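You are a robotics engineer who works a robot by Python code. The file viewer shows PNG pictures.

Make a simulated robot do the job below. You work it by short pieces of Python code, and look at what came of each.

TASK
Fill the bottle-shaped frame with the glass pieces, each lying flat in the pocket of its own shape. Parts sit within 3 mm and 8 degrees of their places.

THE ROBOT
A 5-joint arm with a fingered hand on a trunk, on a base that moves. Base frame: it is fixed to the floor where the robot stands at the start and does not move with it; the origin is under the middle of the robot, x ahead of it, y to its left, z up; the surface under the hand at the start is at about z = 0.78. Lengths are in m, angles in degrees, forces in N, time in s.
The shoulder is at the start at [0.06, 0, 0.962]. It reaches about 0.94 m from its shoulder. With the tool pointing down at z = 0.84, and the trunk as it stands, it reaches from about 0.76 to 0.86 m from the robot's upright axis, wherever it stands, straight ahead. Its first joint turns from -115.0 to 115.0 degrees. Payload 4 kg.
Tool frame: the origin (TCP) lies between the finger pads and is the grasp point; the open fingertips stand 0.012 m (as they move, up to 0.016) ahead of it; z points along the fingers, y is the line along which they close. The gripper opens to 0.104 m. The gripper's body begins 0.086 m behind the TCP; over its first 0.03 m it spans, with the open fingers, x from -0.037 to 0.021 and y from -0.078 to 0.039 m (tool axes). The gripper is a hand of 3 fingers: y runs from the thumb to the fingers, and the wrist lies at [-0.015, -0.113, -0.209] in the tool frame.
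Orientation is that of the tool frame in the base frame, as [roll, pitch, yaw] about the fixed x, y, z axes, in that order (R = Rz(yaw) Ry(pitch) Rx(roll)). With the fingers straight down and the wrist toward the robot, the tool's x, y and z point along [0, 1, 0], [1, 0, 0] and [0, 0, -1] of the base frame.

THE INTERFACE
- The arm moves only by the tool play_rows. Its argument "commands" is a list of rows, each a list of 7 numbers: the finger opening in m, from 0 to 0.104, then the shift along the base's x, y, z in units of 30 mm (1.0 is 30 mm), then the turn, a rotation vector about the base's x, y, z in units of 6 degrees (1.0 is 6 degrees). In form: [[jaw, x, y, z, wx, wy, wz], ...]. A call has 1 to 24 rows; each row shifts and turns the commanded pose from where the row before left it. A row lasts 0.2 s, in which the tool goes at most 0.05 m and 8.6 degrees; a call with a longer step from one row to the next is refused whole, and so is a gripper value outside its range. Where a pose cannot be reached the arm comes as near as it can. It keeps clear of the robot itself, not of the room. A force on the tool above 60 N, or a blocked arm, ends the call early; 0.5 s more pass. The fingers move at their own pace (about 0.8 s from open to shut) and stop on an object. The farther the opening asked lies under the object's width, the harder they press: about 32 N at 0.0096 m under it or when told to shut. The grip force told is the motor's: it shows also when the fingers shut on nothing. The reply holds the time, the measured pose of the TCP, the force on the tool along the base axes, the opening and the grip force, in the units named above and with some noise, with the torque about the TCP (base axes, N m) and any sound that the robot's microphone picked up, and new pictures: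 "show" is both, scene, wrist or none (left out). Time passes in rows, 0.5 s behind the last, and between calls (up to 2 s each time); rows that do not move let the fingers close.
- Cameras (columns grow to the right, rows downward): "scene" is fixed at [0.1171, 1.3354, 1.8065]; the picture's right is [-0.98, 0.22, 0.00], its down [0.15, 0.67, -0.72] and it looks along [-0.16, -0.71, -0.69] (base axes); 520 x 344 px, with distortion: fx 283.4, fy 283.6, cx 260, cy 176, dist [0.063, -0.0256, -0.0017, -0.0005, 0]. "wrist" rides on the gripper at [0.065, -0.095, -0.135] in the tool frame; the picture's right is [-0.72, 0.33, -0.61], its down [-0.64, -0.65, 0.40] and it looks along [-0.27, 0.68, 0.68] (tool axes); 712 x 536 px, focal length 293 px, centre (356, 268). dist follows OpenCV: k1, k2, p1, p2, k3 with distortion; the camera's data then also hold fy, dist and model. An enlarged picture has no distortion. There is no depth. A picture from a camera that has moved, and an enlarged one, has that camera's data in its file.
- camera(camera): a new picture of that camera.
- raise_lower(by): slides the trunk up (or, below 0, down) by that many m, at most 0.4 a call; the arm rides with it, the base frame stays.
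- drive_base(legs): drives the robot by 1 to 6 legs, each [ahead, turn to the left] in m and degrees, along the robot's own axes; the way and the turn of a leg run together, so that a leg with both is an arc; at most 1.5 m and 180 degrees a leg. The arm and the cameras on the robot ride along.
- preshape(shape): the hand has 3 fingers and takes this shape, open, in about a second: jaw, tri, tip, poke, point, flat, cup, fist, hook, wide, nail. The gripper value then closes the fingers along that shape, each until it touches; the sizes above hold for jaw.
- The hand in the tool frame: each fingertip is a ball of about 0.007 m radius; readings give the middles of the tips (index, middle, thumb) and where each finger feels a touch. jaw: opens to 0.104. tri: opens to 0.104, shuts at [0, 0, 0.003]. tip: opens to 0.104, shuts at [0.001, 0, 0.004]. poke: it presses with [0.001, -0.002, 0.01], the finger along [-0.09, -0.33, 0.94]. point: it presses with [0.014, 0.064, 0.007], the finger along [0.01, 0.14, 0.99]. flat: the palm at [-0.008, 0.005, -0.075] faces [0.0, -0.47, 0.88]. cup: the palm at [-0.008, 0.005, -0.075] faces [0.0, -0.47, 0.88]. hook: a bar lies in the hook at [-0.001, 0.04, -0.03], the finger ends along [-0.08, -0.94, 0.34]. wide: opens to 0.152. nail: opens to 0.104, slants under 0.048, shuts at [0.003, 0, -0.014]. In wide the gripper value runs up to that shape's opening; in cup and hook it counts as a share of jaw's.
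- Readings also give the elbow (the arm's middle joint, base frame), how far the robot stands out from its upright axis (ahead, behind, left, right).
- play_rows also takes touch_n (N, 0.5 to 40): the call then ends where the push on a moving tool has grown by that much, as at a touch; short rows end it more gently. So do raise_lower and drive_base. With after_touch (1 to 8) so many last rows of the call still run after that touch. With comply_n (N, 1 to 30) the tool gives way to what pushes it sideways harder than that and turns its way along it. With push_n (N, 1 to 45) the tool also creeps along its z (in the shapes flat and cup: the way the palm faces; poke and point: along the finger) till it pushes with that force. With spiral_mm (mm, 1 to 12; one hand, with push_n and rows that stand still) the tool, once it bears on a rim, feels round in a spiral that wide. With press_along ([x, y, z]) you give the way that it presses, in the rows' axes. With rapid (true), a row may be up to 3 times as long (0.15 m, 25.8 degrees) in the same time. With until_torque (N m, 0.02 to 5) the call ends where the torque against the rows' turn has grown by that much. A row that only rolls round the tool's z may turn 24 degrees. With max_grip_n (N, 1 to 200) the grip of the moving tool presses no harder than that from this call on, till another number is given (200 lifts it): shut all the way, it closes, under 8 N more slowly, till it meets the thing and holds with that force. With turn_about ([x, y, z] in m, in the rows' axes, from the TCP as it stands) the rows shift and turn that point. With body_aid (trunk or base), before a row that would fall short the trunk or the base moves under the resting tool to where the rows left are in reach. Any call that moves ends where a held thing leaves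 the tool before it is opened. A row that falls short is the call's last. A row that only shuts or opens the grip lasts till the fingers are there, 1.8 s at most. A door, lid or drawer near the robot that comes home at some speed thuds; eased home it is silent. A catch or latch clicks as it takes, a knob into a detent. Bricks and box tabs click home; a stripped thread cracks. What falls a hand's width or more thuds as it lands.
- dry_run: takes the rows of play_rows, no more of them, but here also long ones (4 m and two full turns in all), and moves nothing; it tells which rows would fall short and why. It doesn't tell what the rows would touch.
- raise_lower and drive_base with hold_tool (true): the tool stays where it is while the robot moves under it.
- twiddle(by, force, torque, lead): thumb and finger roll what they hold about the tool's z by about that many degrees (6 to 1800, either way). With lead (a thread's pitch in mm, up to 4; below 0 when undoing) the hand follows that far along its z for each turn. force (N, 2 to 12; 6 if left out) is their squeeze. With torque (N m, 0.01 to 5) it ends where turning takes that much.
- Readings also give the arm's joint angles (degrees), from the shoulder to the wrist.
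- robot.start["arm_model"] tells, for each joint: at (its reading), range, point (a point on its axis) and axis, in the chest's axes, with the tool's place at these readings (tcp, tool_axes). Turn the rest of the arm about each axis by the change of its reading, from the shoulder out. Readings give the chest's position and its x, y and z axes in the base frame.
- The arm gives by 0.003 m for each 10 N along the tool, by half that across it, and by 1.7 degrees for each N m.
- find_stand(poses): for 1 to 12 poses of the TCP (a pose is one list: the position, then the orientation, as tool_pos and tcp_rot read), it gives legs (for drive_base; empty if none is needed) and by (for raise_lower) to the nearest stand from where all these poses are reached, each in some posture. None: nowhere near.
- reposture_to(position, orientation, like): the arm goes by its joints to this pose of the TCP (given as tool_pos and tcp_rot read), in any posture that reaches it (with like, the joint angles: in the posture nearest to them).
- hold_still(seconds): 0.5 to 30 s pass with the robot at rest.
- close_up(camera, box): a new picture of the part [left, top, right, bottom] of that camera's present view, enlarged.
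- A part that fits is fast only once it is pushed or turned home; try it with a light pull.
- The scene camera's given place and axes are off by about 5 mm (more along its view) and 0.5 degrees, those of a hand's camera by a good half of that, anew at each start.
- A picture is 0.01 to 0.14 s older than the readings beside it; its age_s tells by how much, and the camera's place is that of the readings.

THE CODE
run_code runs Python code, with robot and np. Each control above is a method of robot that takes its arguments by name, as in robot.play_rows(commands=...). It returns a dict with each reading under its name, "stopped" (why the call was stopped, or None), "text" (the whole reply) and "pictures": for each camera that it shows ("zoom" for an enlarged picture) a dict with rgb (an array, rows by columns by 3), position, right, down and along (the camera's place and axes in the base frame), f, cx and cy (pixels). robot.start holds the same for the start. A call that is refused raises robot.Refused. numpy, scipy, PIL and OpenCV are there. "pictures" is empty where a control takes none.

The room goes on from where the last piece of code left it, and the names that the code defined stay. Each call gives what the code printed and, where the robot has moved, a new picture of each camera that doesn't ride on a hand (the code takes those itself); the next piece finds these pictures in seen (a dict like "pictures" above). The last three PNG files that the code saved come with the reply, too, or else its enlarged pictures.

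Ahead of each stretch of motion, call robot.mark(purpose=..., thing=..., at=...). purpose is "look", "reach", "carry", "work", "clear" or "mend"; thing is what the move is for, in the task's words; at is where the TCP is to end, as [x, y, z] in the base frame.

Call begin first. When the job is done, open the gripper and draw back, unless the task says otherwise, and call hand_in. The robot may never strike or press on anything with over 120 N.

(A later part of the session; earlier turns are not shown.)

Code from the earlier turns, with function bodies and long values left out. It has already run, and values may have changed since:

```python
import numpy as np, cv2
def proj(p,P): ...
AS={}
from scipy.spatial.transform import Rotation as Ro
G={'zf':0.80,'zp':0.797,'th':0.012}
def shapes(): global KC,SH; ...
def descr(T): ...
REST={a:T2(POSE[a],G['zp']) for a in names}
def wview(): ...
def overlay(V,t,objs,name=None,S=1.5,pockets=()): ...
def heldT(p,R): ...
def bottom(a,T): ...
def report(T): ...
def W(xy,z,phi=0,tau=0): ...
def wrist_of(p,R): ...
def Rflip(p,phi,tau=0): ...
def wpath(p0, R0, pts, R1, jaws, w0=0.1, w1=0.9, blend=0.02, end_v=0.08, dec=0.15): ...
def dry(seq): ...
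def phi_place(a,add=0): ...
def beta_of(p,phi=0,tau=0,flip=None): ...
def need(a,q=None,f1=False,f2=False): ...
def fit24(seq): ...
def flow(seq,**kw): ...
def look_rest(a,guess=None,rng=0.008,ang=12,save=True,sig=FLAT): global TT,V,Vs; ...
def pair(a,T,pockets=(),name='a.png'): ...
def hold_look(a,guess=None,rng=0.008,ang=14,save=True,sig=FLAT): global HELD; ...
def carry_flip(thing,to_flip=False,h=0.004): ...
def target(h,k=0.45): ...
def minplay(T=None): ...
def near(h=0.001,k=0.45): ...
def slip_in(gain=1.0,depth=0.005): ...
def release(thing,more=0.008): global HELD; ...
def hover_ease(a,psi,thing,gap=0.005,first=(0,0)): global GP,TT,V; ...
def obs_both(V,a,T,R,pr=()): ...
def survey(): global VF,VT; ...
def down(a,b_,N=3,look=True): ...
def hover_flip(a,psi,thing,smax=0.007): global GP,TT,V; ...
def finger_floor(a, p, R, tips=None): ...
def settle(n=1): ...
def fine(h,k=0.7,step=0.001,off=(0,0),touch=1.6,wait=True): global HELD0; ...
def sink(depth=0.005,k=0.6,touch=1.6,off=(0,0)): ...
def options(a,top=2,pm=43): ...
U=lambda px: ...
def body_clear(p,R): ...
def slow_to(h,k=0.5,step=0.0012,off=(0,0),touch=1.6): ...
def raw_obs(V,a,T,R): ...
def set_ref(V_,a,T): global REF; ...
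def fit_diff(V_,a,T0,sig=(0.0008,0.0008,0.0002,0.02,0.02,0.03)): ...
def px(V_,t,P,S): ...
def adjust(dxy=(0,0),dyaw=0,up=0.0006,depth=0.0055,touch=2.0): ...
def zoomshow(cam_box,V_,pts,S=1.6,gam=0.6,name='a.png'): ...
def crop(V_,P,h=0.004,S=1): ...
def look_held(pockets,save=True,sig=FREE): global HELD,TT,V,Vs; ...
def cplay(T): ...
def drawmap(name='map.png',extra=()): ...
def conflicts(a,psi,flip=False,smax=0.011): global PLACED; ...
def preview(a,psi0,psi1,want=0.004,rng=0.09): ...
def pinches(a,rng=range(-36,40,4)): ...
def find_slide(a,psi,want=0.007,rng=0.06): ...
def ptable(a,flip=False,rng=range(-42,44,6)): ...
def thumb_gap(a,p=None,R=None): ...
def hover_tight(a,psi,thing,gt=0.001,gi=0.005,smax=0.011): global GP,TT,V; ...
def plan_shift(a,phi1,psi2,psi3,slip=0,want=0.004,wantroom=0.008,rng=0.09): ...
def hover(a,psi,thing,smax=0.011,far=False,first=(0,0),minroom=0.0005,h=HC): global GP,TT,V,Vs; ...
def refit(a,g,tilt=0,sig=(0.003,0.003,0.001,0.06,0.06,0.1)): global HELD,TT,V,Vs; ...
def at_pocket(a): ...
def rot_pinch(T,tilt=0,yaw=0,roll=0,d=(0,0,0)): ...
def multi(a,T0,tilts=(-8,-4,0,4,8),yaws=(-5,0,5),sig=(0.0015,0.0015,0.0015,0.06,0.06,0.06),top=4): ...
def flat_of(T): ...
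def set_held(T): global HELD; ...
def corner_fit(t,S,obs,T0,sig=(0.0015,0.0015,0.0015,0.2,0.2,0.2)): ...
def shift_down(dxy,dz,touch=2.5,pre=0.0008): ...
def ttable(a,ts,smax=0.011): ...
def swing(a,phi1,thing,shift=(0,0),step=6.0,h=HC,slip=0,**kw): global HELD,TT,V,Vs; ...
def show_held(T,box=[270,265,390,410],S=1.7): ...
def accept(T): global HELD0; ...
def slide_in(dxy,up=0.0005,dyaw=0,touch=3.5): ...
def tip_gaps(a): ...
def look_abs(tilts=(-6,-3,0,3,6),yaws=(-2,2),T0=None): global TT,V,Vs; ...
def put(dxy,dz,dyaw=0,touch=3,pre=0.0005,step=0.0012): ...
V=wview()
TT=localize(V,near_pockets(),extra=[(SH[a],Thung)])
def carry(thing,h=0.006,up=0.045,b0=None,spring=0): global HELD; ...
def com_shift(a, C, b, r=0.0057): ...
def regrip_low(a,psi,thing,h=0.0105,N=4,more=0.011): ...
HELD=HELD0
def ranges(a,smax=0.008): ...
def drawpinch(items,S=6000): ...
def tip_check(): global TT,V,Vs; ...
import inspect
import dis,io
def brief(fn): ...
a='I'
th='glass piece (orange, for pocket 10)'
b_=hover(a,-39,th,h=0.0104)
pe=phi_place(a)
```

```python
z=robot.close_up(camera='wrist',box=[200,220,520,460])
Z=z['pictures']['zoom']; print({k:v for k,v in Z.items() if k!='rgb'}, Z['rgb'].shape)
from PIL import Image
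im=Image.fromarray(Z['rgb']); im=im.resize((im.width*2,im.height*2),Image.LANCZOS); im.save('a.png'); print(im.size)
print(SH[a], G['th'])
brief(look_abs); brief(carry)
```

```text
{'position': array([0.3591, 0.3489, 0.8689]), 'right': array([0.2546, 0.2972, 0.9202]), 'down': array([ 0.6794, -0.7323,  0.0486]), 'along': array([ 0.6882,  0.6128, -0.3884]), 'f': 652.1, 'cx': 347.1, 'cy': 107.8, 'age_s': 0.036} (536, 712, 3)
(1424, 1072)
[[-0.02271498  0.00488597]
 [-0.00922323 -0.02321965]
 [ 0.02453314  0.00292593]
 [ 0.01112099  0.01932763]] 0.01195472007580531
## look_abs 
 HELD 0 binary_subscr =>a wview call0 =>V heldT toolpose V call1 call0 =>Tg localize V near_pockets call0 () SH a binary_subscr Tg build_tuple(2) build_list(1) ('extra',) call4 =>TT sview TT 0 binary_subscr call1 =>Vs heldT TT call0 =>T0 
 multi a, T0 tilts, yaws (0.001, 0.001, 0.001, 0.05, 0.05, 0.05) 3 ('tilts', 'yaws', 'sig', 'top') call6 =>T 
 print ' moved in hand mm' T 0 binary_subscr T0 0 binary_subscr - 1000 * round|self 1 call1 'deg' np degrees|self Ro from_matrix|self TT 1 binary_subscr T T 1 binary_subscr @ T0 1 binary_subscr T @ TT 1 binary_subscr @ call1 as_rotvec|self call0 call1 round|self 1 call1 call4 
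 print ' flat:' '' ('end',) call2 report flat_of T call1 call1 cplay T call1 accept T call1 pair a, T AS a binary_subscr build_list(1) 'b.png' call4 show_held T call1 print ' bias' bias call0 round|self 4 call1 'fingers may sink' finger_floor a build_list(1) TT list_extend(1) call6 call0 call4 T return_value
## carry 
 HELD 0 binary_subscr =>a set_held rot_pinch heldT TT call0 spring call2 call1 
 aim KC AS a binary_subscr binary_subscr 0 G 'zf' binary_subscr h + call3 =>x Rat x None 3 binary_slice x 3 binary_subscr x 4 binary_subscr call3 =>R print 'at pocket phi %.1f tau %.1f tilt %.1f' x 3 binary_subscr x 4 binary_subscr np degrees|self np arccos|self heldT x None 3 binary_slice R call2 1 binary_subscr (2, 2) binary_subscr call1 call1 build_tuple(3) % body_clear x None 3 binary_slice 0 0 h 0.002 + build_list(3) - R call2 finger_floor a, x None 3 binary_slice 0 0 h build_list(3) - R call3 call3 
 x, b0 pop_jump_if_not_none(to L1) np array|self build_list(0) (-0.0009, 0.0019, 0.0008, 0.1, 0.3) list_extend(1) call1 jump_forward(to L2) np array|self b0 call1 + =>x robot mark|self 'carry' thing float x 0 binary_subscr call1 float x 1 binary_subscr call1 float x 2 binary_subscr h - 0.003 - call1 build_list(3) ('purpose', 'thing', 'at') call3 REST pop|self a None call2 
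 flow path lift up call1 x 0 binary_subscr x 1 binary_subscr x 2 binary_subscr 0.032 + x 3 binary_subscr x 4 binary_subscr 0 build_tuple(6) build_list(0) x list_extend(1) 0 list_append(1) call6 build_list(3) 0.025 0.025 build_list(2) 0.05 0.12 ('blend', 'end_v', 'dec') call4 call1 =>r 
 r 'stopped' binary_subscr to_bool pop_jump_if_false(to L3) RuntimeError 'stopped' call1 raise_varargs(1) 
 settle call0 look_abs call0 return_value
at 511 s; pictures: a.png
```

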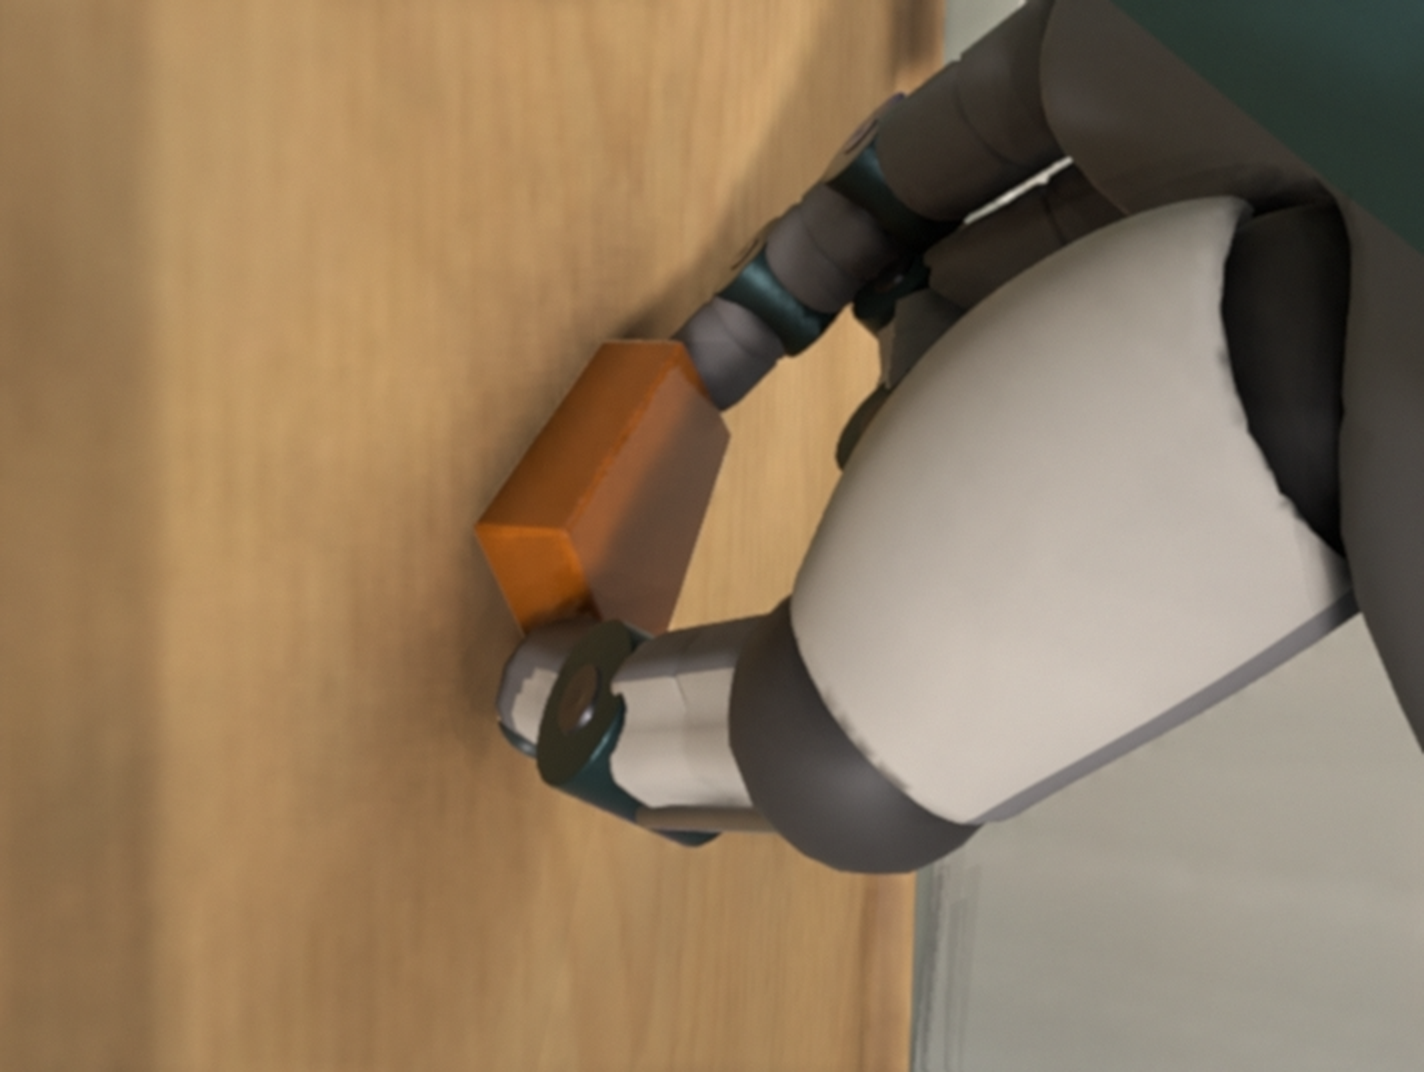

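```python
for fn in [pair,wview,heldT,set_held,refit,bottom,at_pocket,rot_pinch,accept]: brief(fn)
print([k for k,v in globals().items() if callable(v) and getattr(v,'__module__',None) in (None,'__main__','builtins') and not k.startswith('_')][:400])
print({k:(v if k!='rgb' else v.shape) for k,v in V.items()} if isinstance(V,dict) else type(V))
```

```text
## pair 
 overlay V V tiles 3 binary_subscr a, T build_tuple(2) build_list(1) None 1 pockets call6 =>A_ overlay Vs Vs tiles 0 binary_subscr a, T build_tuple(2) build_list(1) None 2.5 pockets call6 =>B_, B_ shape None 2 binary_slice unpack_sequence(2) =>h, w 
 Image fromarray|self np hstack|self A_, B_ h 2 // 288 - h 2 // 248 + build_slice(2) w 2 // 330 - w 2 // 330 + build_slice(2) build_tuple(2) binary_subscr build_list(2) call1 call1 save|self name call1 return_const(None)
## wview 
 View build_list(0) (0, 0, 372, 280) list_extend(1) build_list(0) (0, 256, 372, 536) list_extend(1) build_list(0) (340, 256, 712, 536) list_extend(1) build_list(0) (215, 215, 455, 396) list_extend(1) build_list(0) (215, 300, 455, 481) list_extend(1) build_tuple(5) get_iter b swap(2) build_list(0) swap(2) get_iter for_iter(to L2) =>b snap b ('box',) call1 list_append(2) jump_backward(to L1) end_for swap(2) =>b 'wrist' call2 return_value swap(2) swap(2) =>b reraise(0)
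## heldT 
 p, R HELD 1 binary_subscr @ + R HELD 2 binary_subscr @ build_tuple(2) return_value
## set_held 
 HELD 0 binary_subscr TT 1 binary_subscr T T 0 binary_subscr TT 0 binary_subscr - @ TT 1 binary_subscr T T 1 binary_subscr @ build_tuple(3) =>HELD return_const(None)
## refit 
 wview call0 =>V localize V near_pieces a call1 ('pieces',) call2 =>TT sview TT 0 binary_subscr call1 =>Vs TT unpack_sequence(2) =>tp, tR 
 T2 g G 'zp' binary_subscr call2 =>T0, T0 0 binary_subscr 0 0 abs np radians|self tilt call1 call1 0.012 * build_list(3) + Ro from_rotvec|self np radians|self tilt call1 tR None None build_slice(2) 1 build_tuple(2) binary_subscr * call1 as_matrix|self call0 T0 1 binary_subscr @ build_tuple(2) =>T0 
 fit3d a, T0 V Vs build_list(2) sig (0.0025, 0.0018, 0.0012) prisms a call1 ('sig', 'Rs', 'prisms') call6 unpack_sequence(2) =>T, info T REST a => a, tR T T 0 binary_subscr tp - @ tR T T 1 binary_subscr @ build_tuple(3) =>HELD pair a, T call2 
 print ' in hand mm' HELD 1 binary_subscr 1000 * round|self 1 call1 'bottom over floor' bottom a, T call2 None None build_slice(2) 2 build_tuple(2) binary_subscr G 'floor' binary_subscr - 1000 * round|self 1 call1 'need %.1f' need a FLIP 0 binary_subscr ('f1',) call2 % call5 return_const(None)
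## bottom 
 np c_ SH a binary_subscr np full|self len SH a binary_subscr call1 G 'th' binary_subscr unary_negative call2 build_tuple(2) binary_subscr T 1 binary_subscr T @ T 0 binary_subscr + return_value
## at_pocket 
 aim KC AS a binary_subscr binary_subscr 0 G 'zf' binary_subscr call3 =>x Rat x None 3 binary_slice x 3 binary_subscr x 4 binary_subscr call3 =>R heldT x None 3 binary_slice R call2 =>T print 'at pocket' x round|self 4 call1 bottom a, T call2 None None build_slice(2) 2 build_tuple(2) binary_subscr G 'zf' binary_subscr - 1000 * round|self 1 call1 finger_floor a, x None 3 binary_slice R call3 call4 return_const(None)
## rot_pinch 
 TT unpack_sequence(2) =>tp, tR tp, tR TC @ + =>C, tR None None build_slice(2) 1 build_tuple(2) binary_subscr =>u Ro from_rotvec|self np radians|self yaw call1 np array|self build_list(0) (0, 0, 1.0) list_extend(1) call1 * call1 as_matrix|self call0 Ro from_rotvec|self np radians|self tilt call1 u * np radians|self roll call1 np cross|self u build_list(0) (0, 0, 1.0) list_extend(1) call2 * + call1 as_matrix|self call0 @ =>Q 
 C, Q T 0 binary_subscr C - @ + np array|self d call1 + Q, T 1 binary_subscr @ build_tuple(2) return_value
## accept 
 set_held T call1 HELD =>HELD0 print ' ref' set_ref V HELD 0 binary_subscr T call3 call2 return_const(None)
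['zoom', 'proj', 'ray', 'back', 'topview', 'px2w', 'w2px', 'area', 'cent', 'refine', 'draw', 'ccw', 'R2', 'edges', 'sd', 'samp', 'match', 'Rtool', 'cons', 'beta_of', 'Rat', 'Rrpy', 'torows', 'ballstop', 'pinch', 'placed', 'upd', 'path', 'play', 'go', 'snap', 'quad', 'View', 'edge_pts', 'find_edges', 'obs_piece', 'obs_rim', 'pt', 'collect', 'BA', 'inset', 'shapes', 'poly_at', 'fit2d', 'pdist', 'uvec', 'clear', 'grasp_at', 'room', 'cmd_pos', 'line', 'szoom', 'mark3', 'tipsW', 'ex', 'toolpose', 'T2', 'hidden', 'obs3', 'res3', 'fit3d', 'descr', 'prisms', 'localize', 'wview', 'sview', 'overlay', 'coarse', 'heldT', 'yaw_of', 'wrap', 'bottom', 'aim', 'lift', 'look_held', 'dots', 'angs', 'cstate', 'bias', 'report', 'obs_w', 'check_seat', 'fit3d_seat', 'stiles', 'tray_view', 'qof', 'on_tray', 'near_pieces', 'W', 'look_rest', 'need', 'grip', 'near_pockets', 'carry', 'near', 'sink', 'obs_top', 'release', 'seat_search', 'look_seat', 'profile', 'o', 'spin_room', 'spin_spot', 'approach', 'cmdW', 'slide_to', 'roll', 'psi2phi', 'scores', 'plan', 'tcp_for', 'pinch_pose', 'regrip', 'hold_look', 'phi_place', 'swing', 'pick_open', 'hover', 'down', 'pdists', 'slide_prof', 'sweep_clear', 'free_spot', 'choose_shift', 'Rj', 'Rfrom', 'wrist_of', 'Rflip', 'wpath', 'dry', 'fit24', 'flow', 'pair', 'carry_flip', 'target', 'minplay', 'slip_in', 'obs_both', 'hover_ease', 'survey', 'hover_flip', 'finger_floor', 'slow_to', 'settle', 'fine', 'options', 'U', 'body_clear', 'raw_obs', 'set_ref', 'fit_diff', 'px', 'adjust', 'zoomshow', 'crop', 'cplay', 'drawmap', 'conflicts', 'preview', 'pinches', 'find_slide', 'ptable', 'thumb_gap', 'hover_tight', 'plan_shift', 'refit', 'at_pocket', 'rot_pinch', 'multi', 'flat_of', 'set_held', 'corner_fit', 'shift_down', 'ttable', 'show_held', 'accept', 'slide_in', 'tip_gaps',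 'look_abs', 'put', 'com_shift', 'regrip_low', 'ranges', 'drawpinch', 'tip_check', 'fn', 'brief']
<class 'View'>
at 511 s; pictures: none, as the robot has not moved
```

```python
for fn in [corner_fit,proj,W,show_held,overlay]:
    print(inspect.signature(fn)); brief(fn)
```

```text
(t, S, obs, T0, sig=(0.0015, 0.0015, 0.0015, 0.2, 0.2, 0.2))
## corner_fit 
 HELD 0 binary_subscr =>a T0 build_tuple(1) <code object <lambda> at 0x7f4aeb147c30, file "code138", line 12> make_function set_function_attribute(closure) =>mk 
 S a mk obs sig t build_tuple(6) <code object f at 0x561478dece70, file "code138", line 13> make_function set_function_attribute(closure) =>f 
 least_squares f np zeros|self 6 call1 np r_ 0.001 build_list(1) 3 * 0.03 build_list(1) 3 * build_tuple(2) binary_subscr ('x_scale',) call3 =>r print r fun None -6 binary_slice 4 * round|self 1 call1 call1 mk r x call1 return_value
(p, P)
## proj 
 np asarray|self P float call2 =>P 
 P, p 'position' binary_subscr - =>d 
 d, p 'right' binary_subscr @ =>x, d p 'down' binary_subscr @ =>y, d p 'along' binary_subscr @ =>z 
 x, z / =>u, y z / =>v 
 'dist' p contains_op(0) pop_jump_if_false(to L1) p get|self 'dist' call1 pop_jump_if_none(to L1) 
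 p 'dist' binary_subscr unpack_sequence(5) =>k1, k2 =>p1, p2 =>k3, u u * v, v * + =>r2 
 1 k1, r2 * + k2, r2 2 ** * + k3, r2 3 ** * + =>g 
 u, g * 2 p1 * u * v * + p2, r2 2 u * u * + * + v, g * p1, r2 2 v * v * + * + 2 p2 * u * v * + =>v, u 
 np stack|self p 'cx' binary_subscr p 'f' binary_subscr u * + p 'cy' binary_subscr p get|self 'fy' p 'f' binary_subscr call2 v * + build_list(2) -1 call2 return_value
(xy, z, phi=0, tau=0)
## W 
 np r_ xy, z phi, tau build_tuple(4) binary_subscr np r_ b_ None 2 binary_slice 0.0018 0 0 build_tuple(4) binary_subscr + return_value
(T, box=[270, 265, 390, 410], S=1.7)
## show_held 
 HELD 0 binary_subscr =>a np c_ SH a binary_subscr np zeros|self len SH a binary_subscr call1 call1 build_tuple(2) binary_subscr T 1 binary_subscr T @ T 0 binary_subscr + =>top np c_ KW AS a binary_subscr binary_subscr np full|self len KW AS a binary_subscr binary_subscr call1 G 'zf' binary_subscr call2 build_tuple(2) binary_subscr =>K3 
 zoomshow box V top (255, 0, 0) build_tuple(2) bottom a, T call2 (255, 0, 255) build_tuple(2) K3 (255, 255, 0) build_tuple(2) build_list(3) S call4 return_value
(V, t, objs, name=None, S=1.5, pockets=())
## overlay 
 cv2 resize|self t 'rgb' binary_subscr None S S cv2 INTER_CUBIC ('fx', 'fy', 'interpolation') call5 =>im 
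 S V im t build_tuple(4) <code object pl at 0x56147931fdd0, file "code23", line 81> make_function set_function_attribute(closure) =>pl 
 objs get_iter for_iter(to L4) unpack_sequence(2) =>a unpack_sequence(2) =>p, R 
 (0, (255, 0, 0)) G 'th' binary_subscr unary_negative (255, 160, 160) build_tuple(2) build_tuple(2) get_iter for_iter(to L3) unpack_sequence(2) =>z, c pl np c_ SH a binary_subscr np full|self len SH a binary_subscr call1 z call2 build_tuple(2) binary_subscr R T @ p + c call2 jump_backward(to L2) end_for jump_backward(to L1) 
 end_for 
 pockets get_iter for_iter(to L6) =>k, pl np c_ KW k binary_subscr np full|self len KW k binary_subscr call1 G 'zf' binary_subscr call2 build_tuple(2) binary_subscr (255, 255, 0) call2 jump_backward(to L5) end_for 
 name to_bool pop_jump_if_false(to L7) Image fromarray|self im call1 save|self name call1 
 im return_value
at 511 s; pictures: none, as the robot has not moved
```

```python
print([k for k in dir(V) if not k.startswith('__')])
import types
for f0 in (corner_fit,overlay):
    for c in f0.__code__.co_consts:
        if isinstance(c,types.CodeType):
            class _F: pass
            out=[]
            for i in dis.get_instructions(c):
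                if i.opname.startswith('LOAD') or i.opname.startswith('STORE') or i.opname=='BINARY_OP': out.append(('=>' if i.opname.startswith('STORE') else '')+str(i.argrepr).replace(' + NULL',''))
            print(c.co_name,' '.join(out),'\n')
```

```text
['R0', 'back', 'color', 'd', 'im', 'kind', 'pos0', 'pose', 'tR', 'tiles', 'tips', 'top', 'tp', 'uv']
<lambda> T0 0 x None 3 + Ro from_rotvec|self x 3 None as_matrix|self T0 1 @ 

f mk x =>T np array|self obs k i _ =>k, i =>_, T 0 T 1 np r_ SH a i k 't' 0 G 'th' @ + =>_ =>i =>k =>P np r_ px V t P S np array|self obs o =>o, o 2 =>o - ravel|self 4 / x np array|self sig / =>_ =>i =>k =>o 

pl np array|self t 'cx' t 'cy' t 'f' V uv|self P * + S * 0.5 - =>u np abs|self u max|self 5000 cv2 polylines|self im np round|self u 16 * astype|self np int32 True c 1 cv2 LINE_AA 4
at 511 s; pictures: none, as the robot has not moved
```

```python
from scipy.optimize import least_squares
def z2t(u,v): return np.array([(200+u/4.451-335)*2.967+356,(340+(v-536)/4.451-305.5)*2.967+268])
def hand_fit(pts,lines,T0,t,S=1,sig=(0.003,0.003,0.002,0.3,0.3,0.3)):
    a_=HELD[0]
    P3=lambda T,k,i: T[0]+T[1]@np.r_[SH[a_][i%len(SH[a_])],0 if k=='t' else -G['th']]
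    mk=lambda x:(T0[0]+x[:3],Ro.from_rotvec(x[3:]).as_matrix()@T0[1])
    def f(x):
        T=mk(x); o=[]
        for k,i,uv in pts: o+=list((px(V,t,P3(T,k,i)[None],S)[0]-uv)/2)
        for k,i,j,uv in lines:
            A,B=px(V,t,np.array([P3(T,k,i),P3(T,k,j)]),S); d=(B-A)/np.linalg.norm(B-A); e=uv-A
            o.append((d[0]*e[1]-d[1]*e[0])/2)
        return np.r_[o,x/np.array(sig)]
    r=least_squares(f,np.zeros(6),x_scale=np.r_[[0.001]*3,[0.03]*3]); print((r.fun[:-6]*2).round(1))
    return mk(r.x)
T0=heldT(*TT); t=V.tiles[3]
print(px(V,t,np.c_[SH[a],np.zeros(4)]@T0[1].T+T0[0],1).round(0))
```

```text
[[335. 373.]
 [375. 478.]
 [434. 287.]
 [409. 233.]]
at 511 s; pictures: none, as the robot has not moved
```

```python
pts=[('b',0,z2t(475,526)),('t',0,z2t(567,533)),('b',3,z2t(605,341)),('t',3,z2t(682,342)),('t',2,z2t(731,434))]
lines=[('t',1,2,z2t(667,630)),('t',0,1,z2t(600,620)),('b',0,1,z2t(524,634))]
T=hand_fit(pts,lines,T0,t)
print(descr(T),((bottom(a,T)[:,2]-G['floor'])*1000).round(1))
set_held(T); REST[a]=T; print(HELD[1]*1000, need(a)); pair(a,T); at_pocket(a)
```

```text
[ 0.7 -0.4 -1.1  0.4 -0.3  0.   0.5  0.4 -0.6 -0.1  0.2  0.3  0.6]
p [0.5008 0.4258 0.7997] yaw 50.09 tilt x -1.51 y -4.52 [0.4 3.  2.  0.3]
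[-1.27278324 -3.65818694 -0.52744358] -5.772297902761807
at pocket [ 6.37200e-01 -3.00000e-04  8.10900e-01 -2.91532e+01 -1.19620e+00] [ 1.2 -0.   0.1  1. ] [(-0.0, 'O'), (-0.5, 'frame')]
at 511 s; pictures: a.png
```

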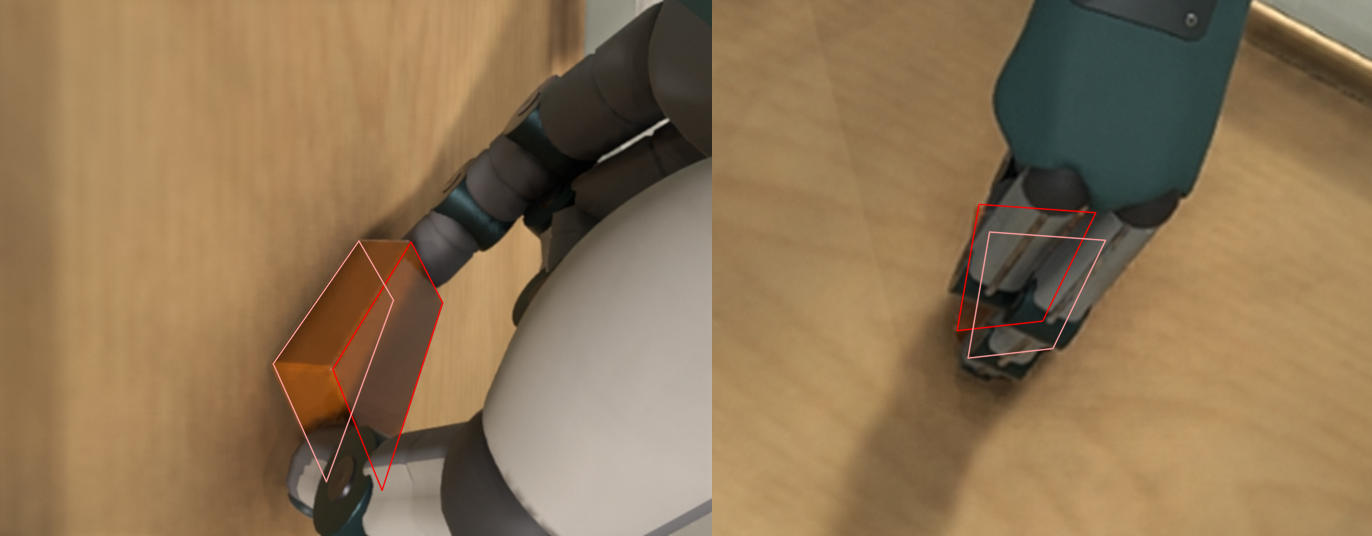

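```python
T=carry(th,h=0.006,spring=-3.5,b0=[0.0,0.0022,0.0012,0.15,0.25])
```

```text
at pocket phi -29.2 tau -1.2 tilt 1.3 {'box': 0.041, 'wall': 0.329, 'floor': 0.017} [(-0.2, 'O'), (-0.6, 'frame')]
t 514.6 p [0.637, 0.0003, 0.817] beta 33.79 phi -29.41 tau -1.22 F [0.5, -0.3, -0.6] w 0.0364 g 3.6 stop None
 settled by [0.  0.2 0.4] [[0.0005, 0.0245, 0.0044], [-0.0088, -0.0026, -0.0549], [0.0003, -0.0274, 0.0033]] [[-0.0005, 0.02, 0.0036], None, [-0.0005, -0.0211, 0.0026]]
 loc n 196 in 0.90 true-read mm [ 0.22 -0.64 -1.6 ] deg [-0.01 -0.05 -0.05]
112 -6 -2 (173, 0.65, [27, 24, 12, 49])
 err mm [ 0.69 -0.39] yaw 1.28 play [ 1.2 -0.5  0.4  1.8] bottom over rim [1.7 6.4 5.9 2.7]
110 -3 2 (174, 0.63, [27, 25, 12, 45])
 err mm [ 0.67 -0.31] yaw 1.68 play [ 1.2 -0.6  0.3  1.6] bottom over rim [1.7 6.3 6.  2.8]
109 -6 2 (171, 0.64, [26, 24, 12, 47])
 err mm [ 0.71 -0.37] yaw 1.67 play [ 1.2 -0.6  0.3  1.7] bottom over rim [1.7 6.4 6.  2.7]
 moved in hand mm [-0.2  0.6 -1.3] deg [-0.6 -7.3 -1. ]
 flat: err mm [ 1.07 -0.93] yaw 1.28 play [ 1.2 -0.9  0.5  1.9] bottom over rim [1.7 1.7 1.7 1.7]
 corners (play to its two walls, height): [([1.2, 2.7], 1.7), ([-0.5, 1.9], 6.4), ([0.4, 0.4], 5.9), ([0.9, 1.8], 2.7)]
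 ref [(3, np.float64(-0.01195472007580531), 33), (0, np.float64(0.0), 12), (3, np.float64(0.0), 33), (1, np.float64(0.0), 29), (0, np.float64(-0.01195472007580531), 15)]
 bias [-2.000e-04  2.300e-03  2.200e-03  3.819e-01  3.075e-01] fingers may sink [(3.5, 'O'), (3.9, 'frame')]
at 515 s; pictures: scene, b.png, a.png
```

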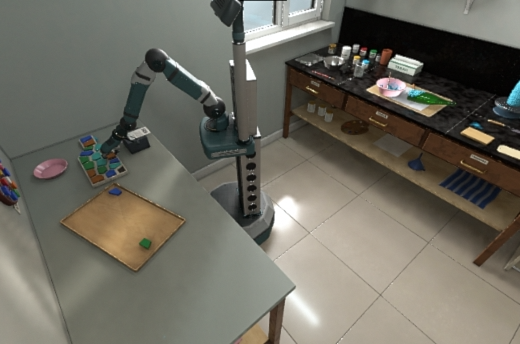

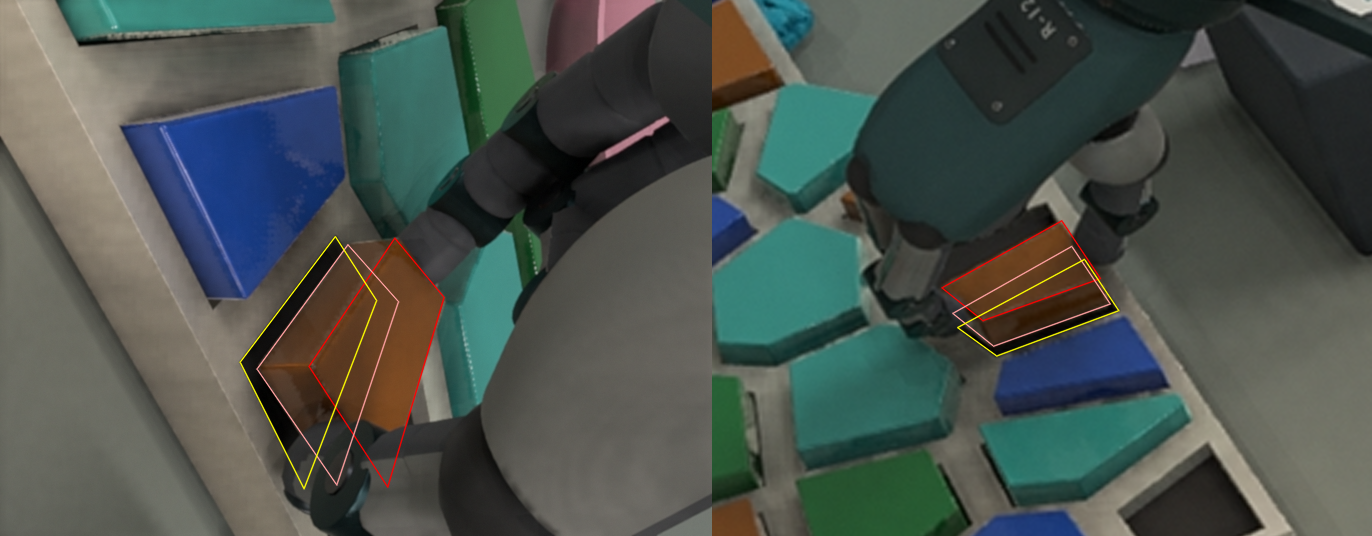

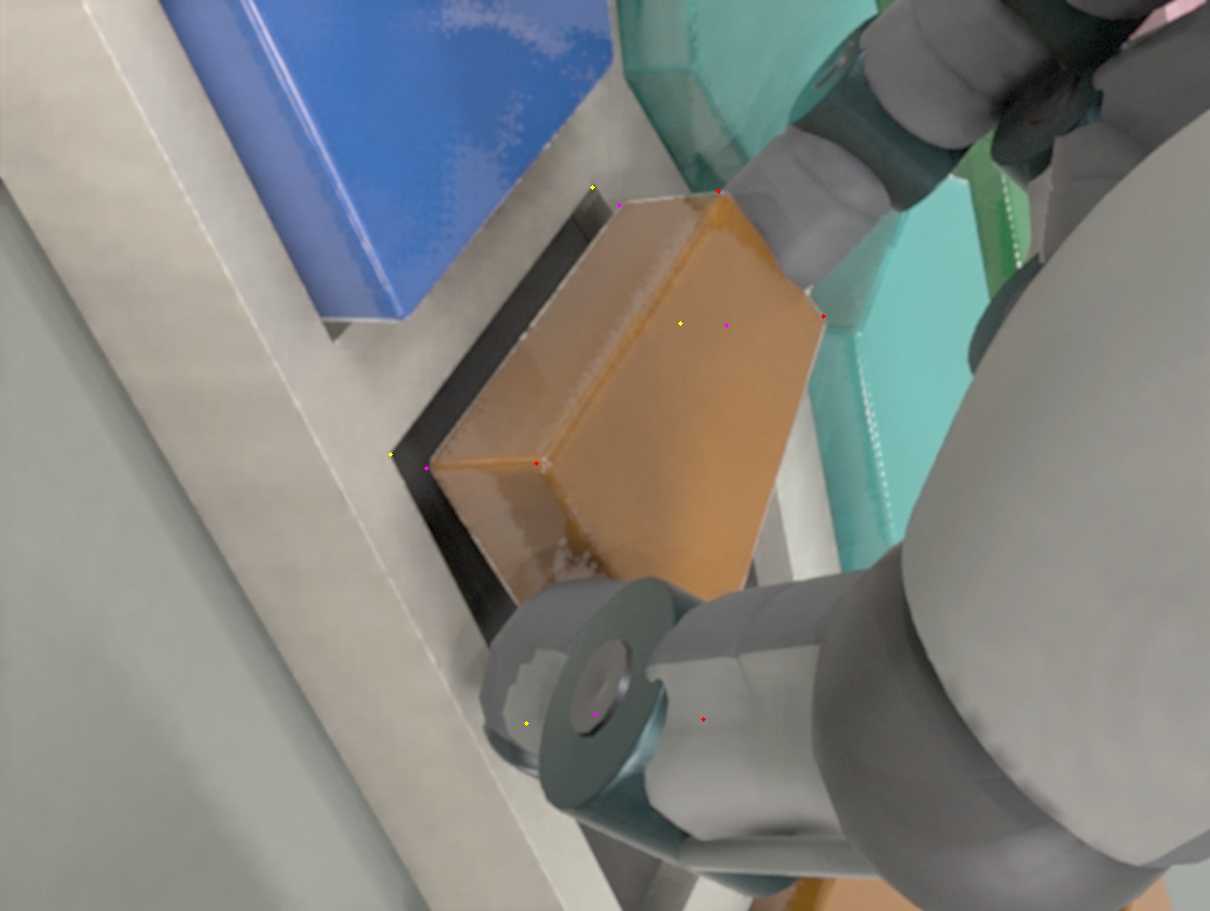

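```python
def s2t(u,v): return np.array([(330+(u-605)/6.284-335)*2.967+356,(337.5+(v-455.5)/6.284-305.5)*2.967+268])
t=V.tiles[3]
print([ (px(V,t,P[None],1)[0]).round(1) for P in (bottom(a,T)[0],bottom(a,T)[3])], s2t(427,468).round(1), s2t(619,205).round(1))
pts=[('b',0,s2t(430,464)),('t',0,s2t(545,461)),('b',3,s2t(620,203)),('t',3,s2t(724,193)),('t',2,s2t(824,317))]
lines=[('t',1,2,s2t(745,587)),('t',0,1,s2t(605,577)),('b',0,1,s2t(517,602))]
T1=hand_fit(pts,lines,T,t,sig=(0.001,0.001,0.001,0.1,0.1,0.1))
report(T1); report(flat_of(T1)); cplay(T1); pair(a,T1,[AS[a]],'b.png'); show_held(T1)
```

```text
[array([256.6, 368.5]), array([347.4, 244.2])] [257.1 368.8] [347.8 244.7]
[-0.3  0.8 -1.6  0.8  1.2  0.2 -0.2 -0.5 -0.4  0.9  1.8  2.8  0.5]
 err mm [ 0.37 -0.32] yaw 0.96 play [ 1.1 -0.1  0.7  1.6] bottom over rim [2.3 6.3 6.1 3.3]
 err mm [ 0.69 -0.75] yaw 0.96 play [ 1.1 -0.4  0.7  1.7] bottom over rim [2.3 2.3 2.3 2.3]
 corners (play to its two walls, height): [([1.1, 2.3], 2.3), ([-0.1, 1.5], 6.3), ([0.6, 0.7], 6.1), ([1.1, 1.6], 3.3)]
at 515 s; pictures: b.png, a.png
```

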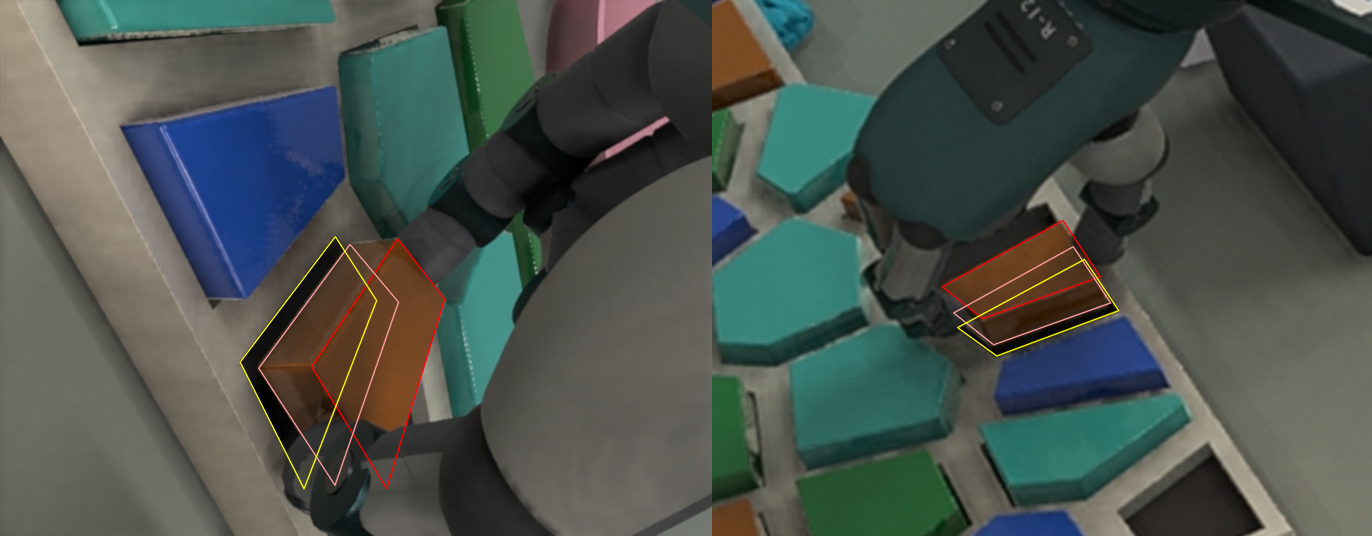

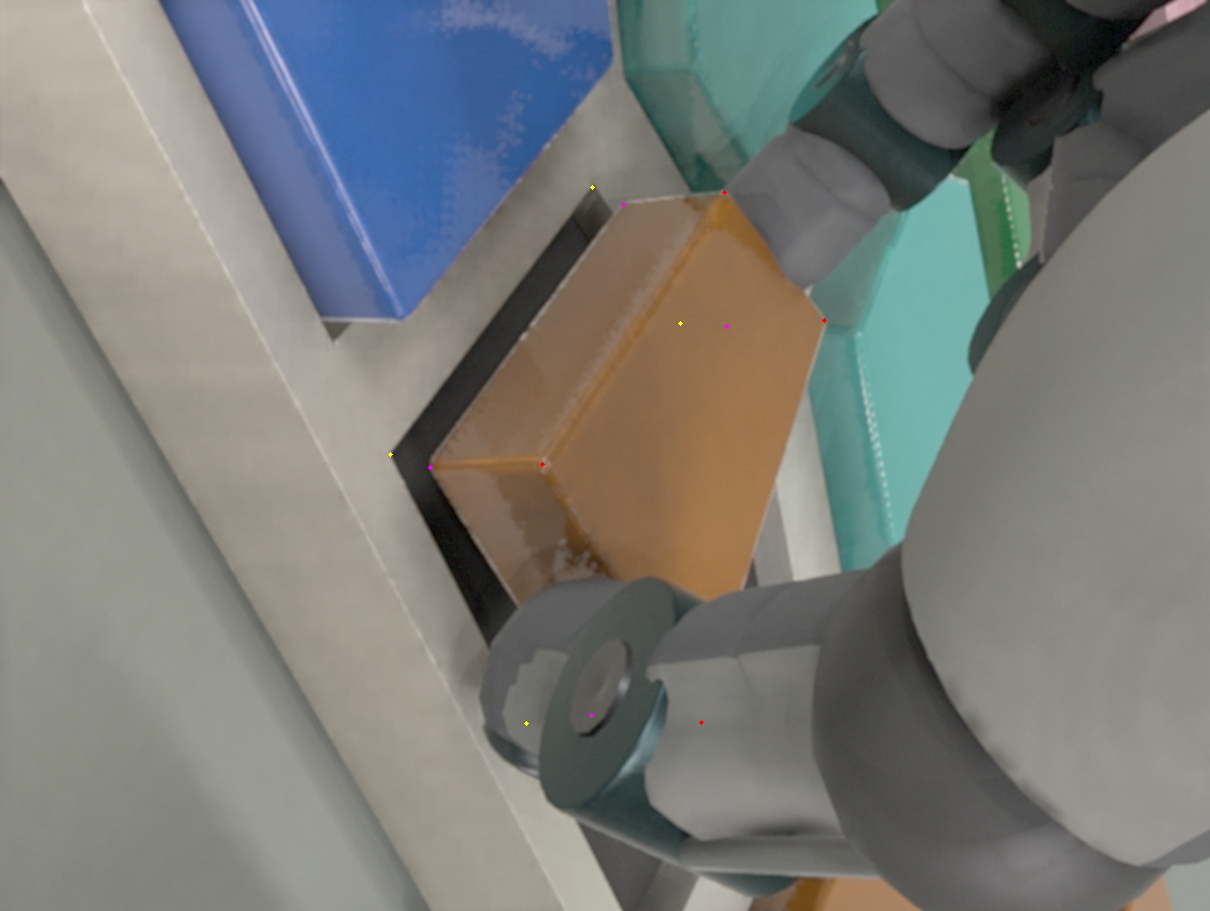

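```python
accept(T1)
T=put(np.array([-0.0005,0.0008]),0.0036,-1.2,touch=2.5,step=0.001,pre=0.0002)
```

```text
ref [(3, np.float64(-0.01195472007580531), 33), (2, np.float64(0.0), 19), (3, np.float64(0.0), 33), (1, np.float64(0.0), 29), (0, np.float64(-0.01195472007580531), 15)]
t 516.8 p [0.6369, -0.0001, 0.8133] beta 32.36 phi -27.91 tau -1.06 F [0.0, -0.8, -0.4] w 0.0364 g 4.0 stop None
[[-0.0007, 0.0201, 0.0045], None, [-0.0004, -0.0209, 0.0027]]
 settled by [-0.1 -0.1  0. ] [[0.0005, 0.0245, 0.0044], [-0.0088, -0.0026, -0.0549], [0.0003, -0.0274, 0.0033]] [[-0.0008, 0.0192, 0.0038], None, [0.0002, -0.0209, 0.0031]]
 loc n 199 in 0.88 true-read mm [-0.   -0.86 -0.31] deg [-0.04 -0.13  0.01]
 edges (no., z, n, mm since pick): [(2, np.float64(0.0), 11, -0.01), (3, np.float64(0.0), 20, -0.16), (1, np.float64(0.0), 18, -0.02)] in 0.86
 since pick: mm [-0.09 -0.02 -0.02] deg [ 0.2  0.3 -0.1]
 err mm [-0.29 -1.04] yaw -0.47 play [ 0.2 -0.1  1.9  2.1] bottom over rim [0.1 3.2 2.9 0.8]
 flat: err mm [-0.08 -1.36] yaw -0.47 play [ 0.2 -0.2  1.9  2.1] bottom over rim [0.1 0.1 0.1 0.1]
 corners (play to its two walls, height): [([0.5, 2.1], 0.1), ([0.2, 0.3], 3.2), ([-0.1, 2.0], 2.9), ([1.9, 2.3], 0.8)]
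 bias [-1.000e-04  3.700e-03  1.400e-03  3.746e-01  2.032e-01] fingers may sink [(1.1, 'O'), (1.1, 'frame')] [0.4, 0.14, -0.57]
at 517 s; pictures: scene, a.png
```

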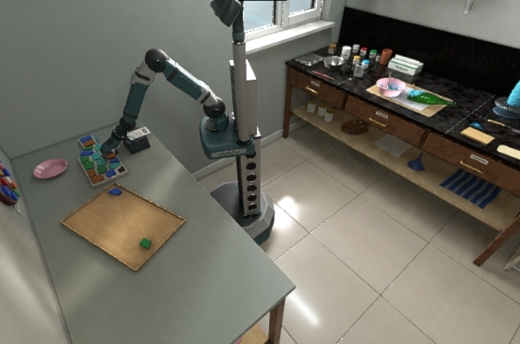

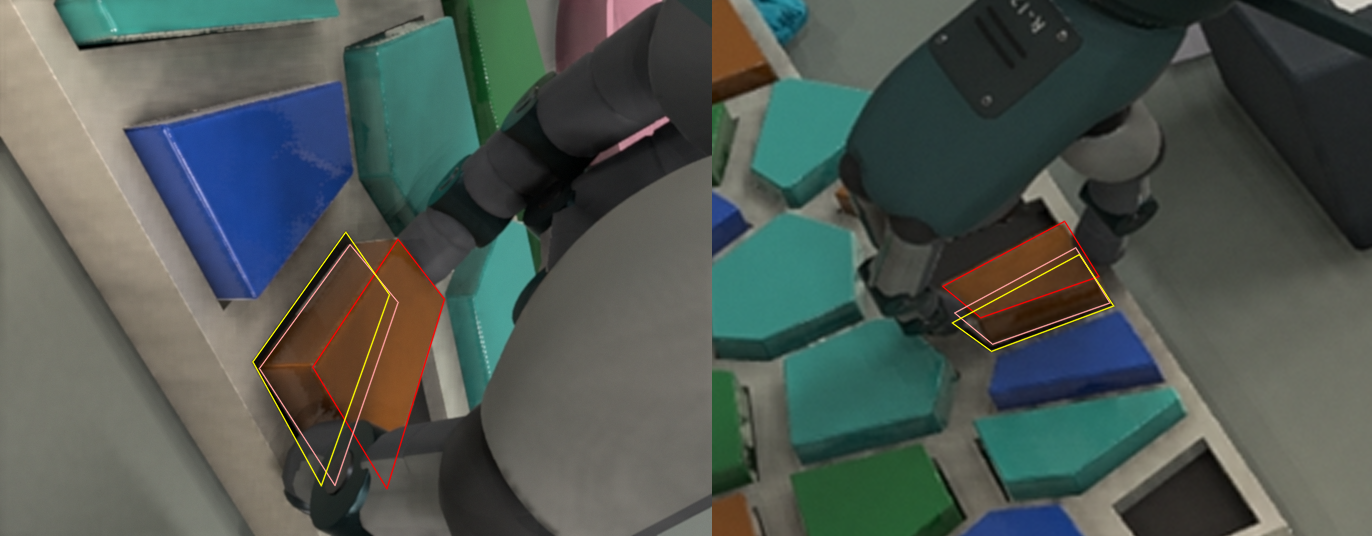

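```python
T=put(np.array([0.0001,0.0012]),0.0022,0.2,touch=2.5,step=0.001,pre=0.0001)
```

```text
t 518.6 p [0.6363, 0.0012, 0.811] beta 32.41 phi -27.91 tau -1.15 F [-0.2, 1.2, 1.0] w 0.0364 g 4.2 stop None
[[0.0002, 0.0202, 0.0036], None, [0.0002, -0.0206, 0.0026]]
 settled by [-0.1  0.  -0.1] [[0.0005, 0.0245, 0.0044], [-0.0088, -0.0026, -0.0549], [0.0003, -0.0274, 0.0033]] [[0.0005, 0.0202, 0.0037], None, [-0.0004, -0.021, 0.0034]]
 loc n 209 in 0.90 true-read mm [ 0.36 -0.54  0.1 ] deg [ 0.02 -0.04  0.09]
 edges (no., z, n, mm since pick): [(2, np.float64(0.0), 11, -0.01), (3, np.float64(0.0), 20, -0.16), (1, np.float64(0.0), 18, -0.02)] in 0.84
 since pick: mm [-0.08 -0.02 -0.01] deg [ 0.2  0.3 -0. ]
 err mm [-0.52  0.69] yaw -0.39 play [0.7 1.5 0.9 0.4] bottom over rim [-1.9  1.2  0.9 -1.2]
 flat: err mm [-0.31  0.38] yaw -0.39 play [0.8 1.3 0.9 0.4] bottom over rim [-1.9 -1.9 -1.9 -1.9]
 corners (play to its two walls, height): [([0.4, 1.0], -1.9), ([0.7, 1.8], 1.2), ([1.1, 1.5], 0.9), ([0.6, 0.9], -1.2)]
 bias [2.000e-04 3.200e-03 1.200e-03 1.890e-01 2.472e-01] fingers may sink [(-1.2, 'O'), (-0.9, 'frame')] [-0.08, 0.11, -0.46]
at 519 s; pictures: scene, a.png
```

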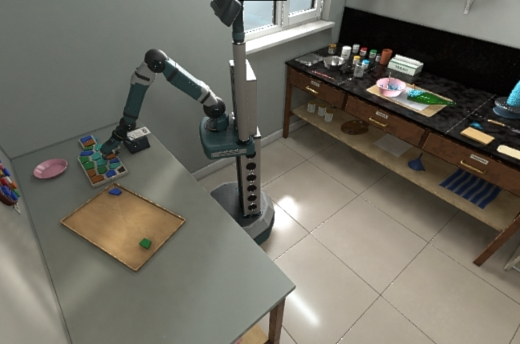

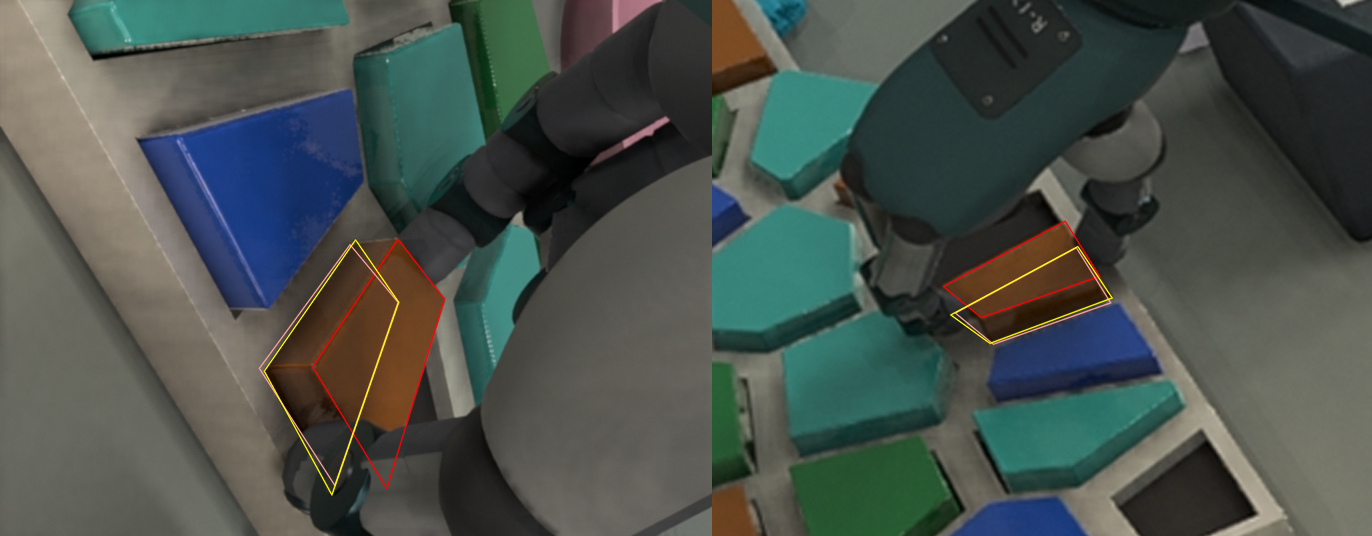

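```python
release(th,more=0.006)
```

```text
t 520.2 p [0.6358, 0.0007, 0.8108] beta 32.41 phi -27.91 tau -1.15 F [-1.3, -0.5, 0.2] w 0.0407 g 0.0 stop None
[[0.0033, 0.0342, 0.0059], None, None]
 loc n 204 in 0.91 true-read mm [ 0.32 -0.48  0.06] deg [ 0.01 -0.02  0.07]
 seat I None d mm [-0.4 -0.1] yaw -0.5 top over rim [7.1 8.  7.8 7.2] (121, 0.85, [17, 44, 10, 32])
 seat I 90 d mm [-0.9  0.7] yaw 0.8 top over rim [9.6 8.3 8.7 9.6] (80, 0.96, [10, 44, 7, 16])
at 520 s; pictures: scene, a.png
```

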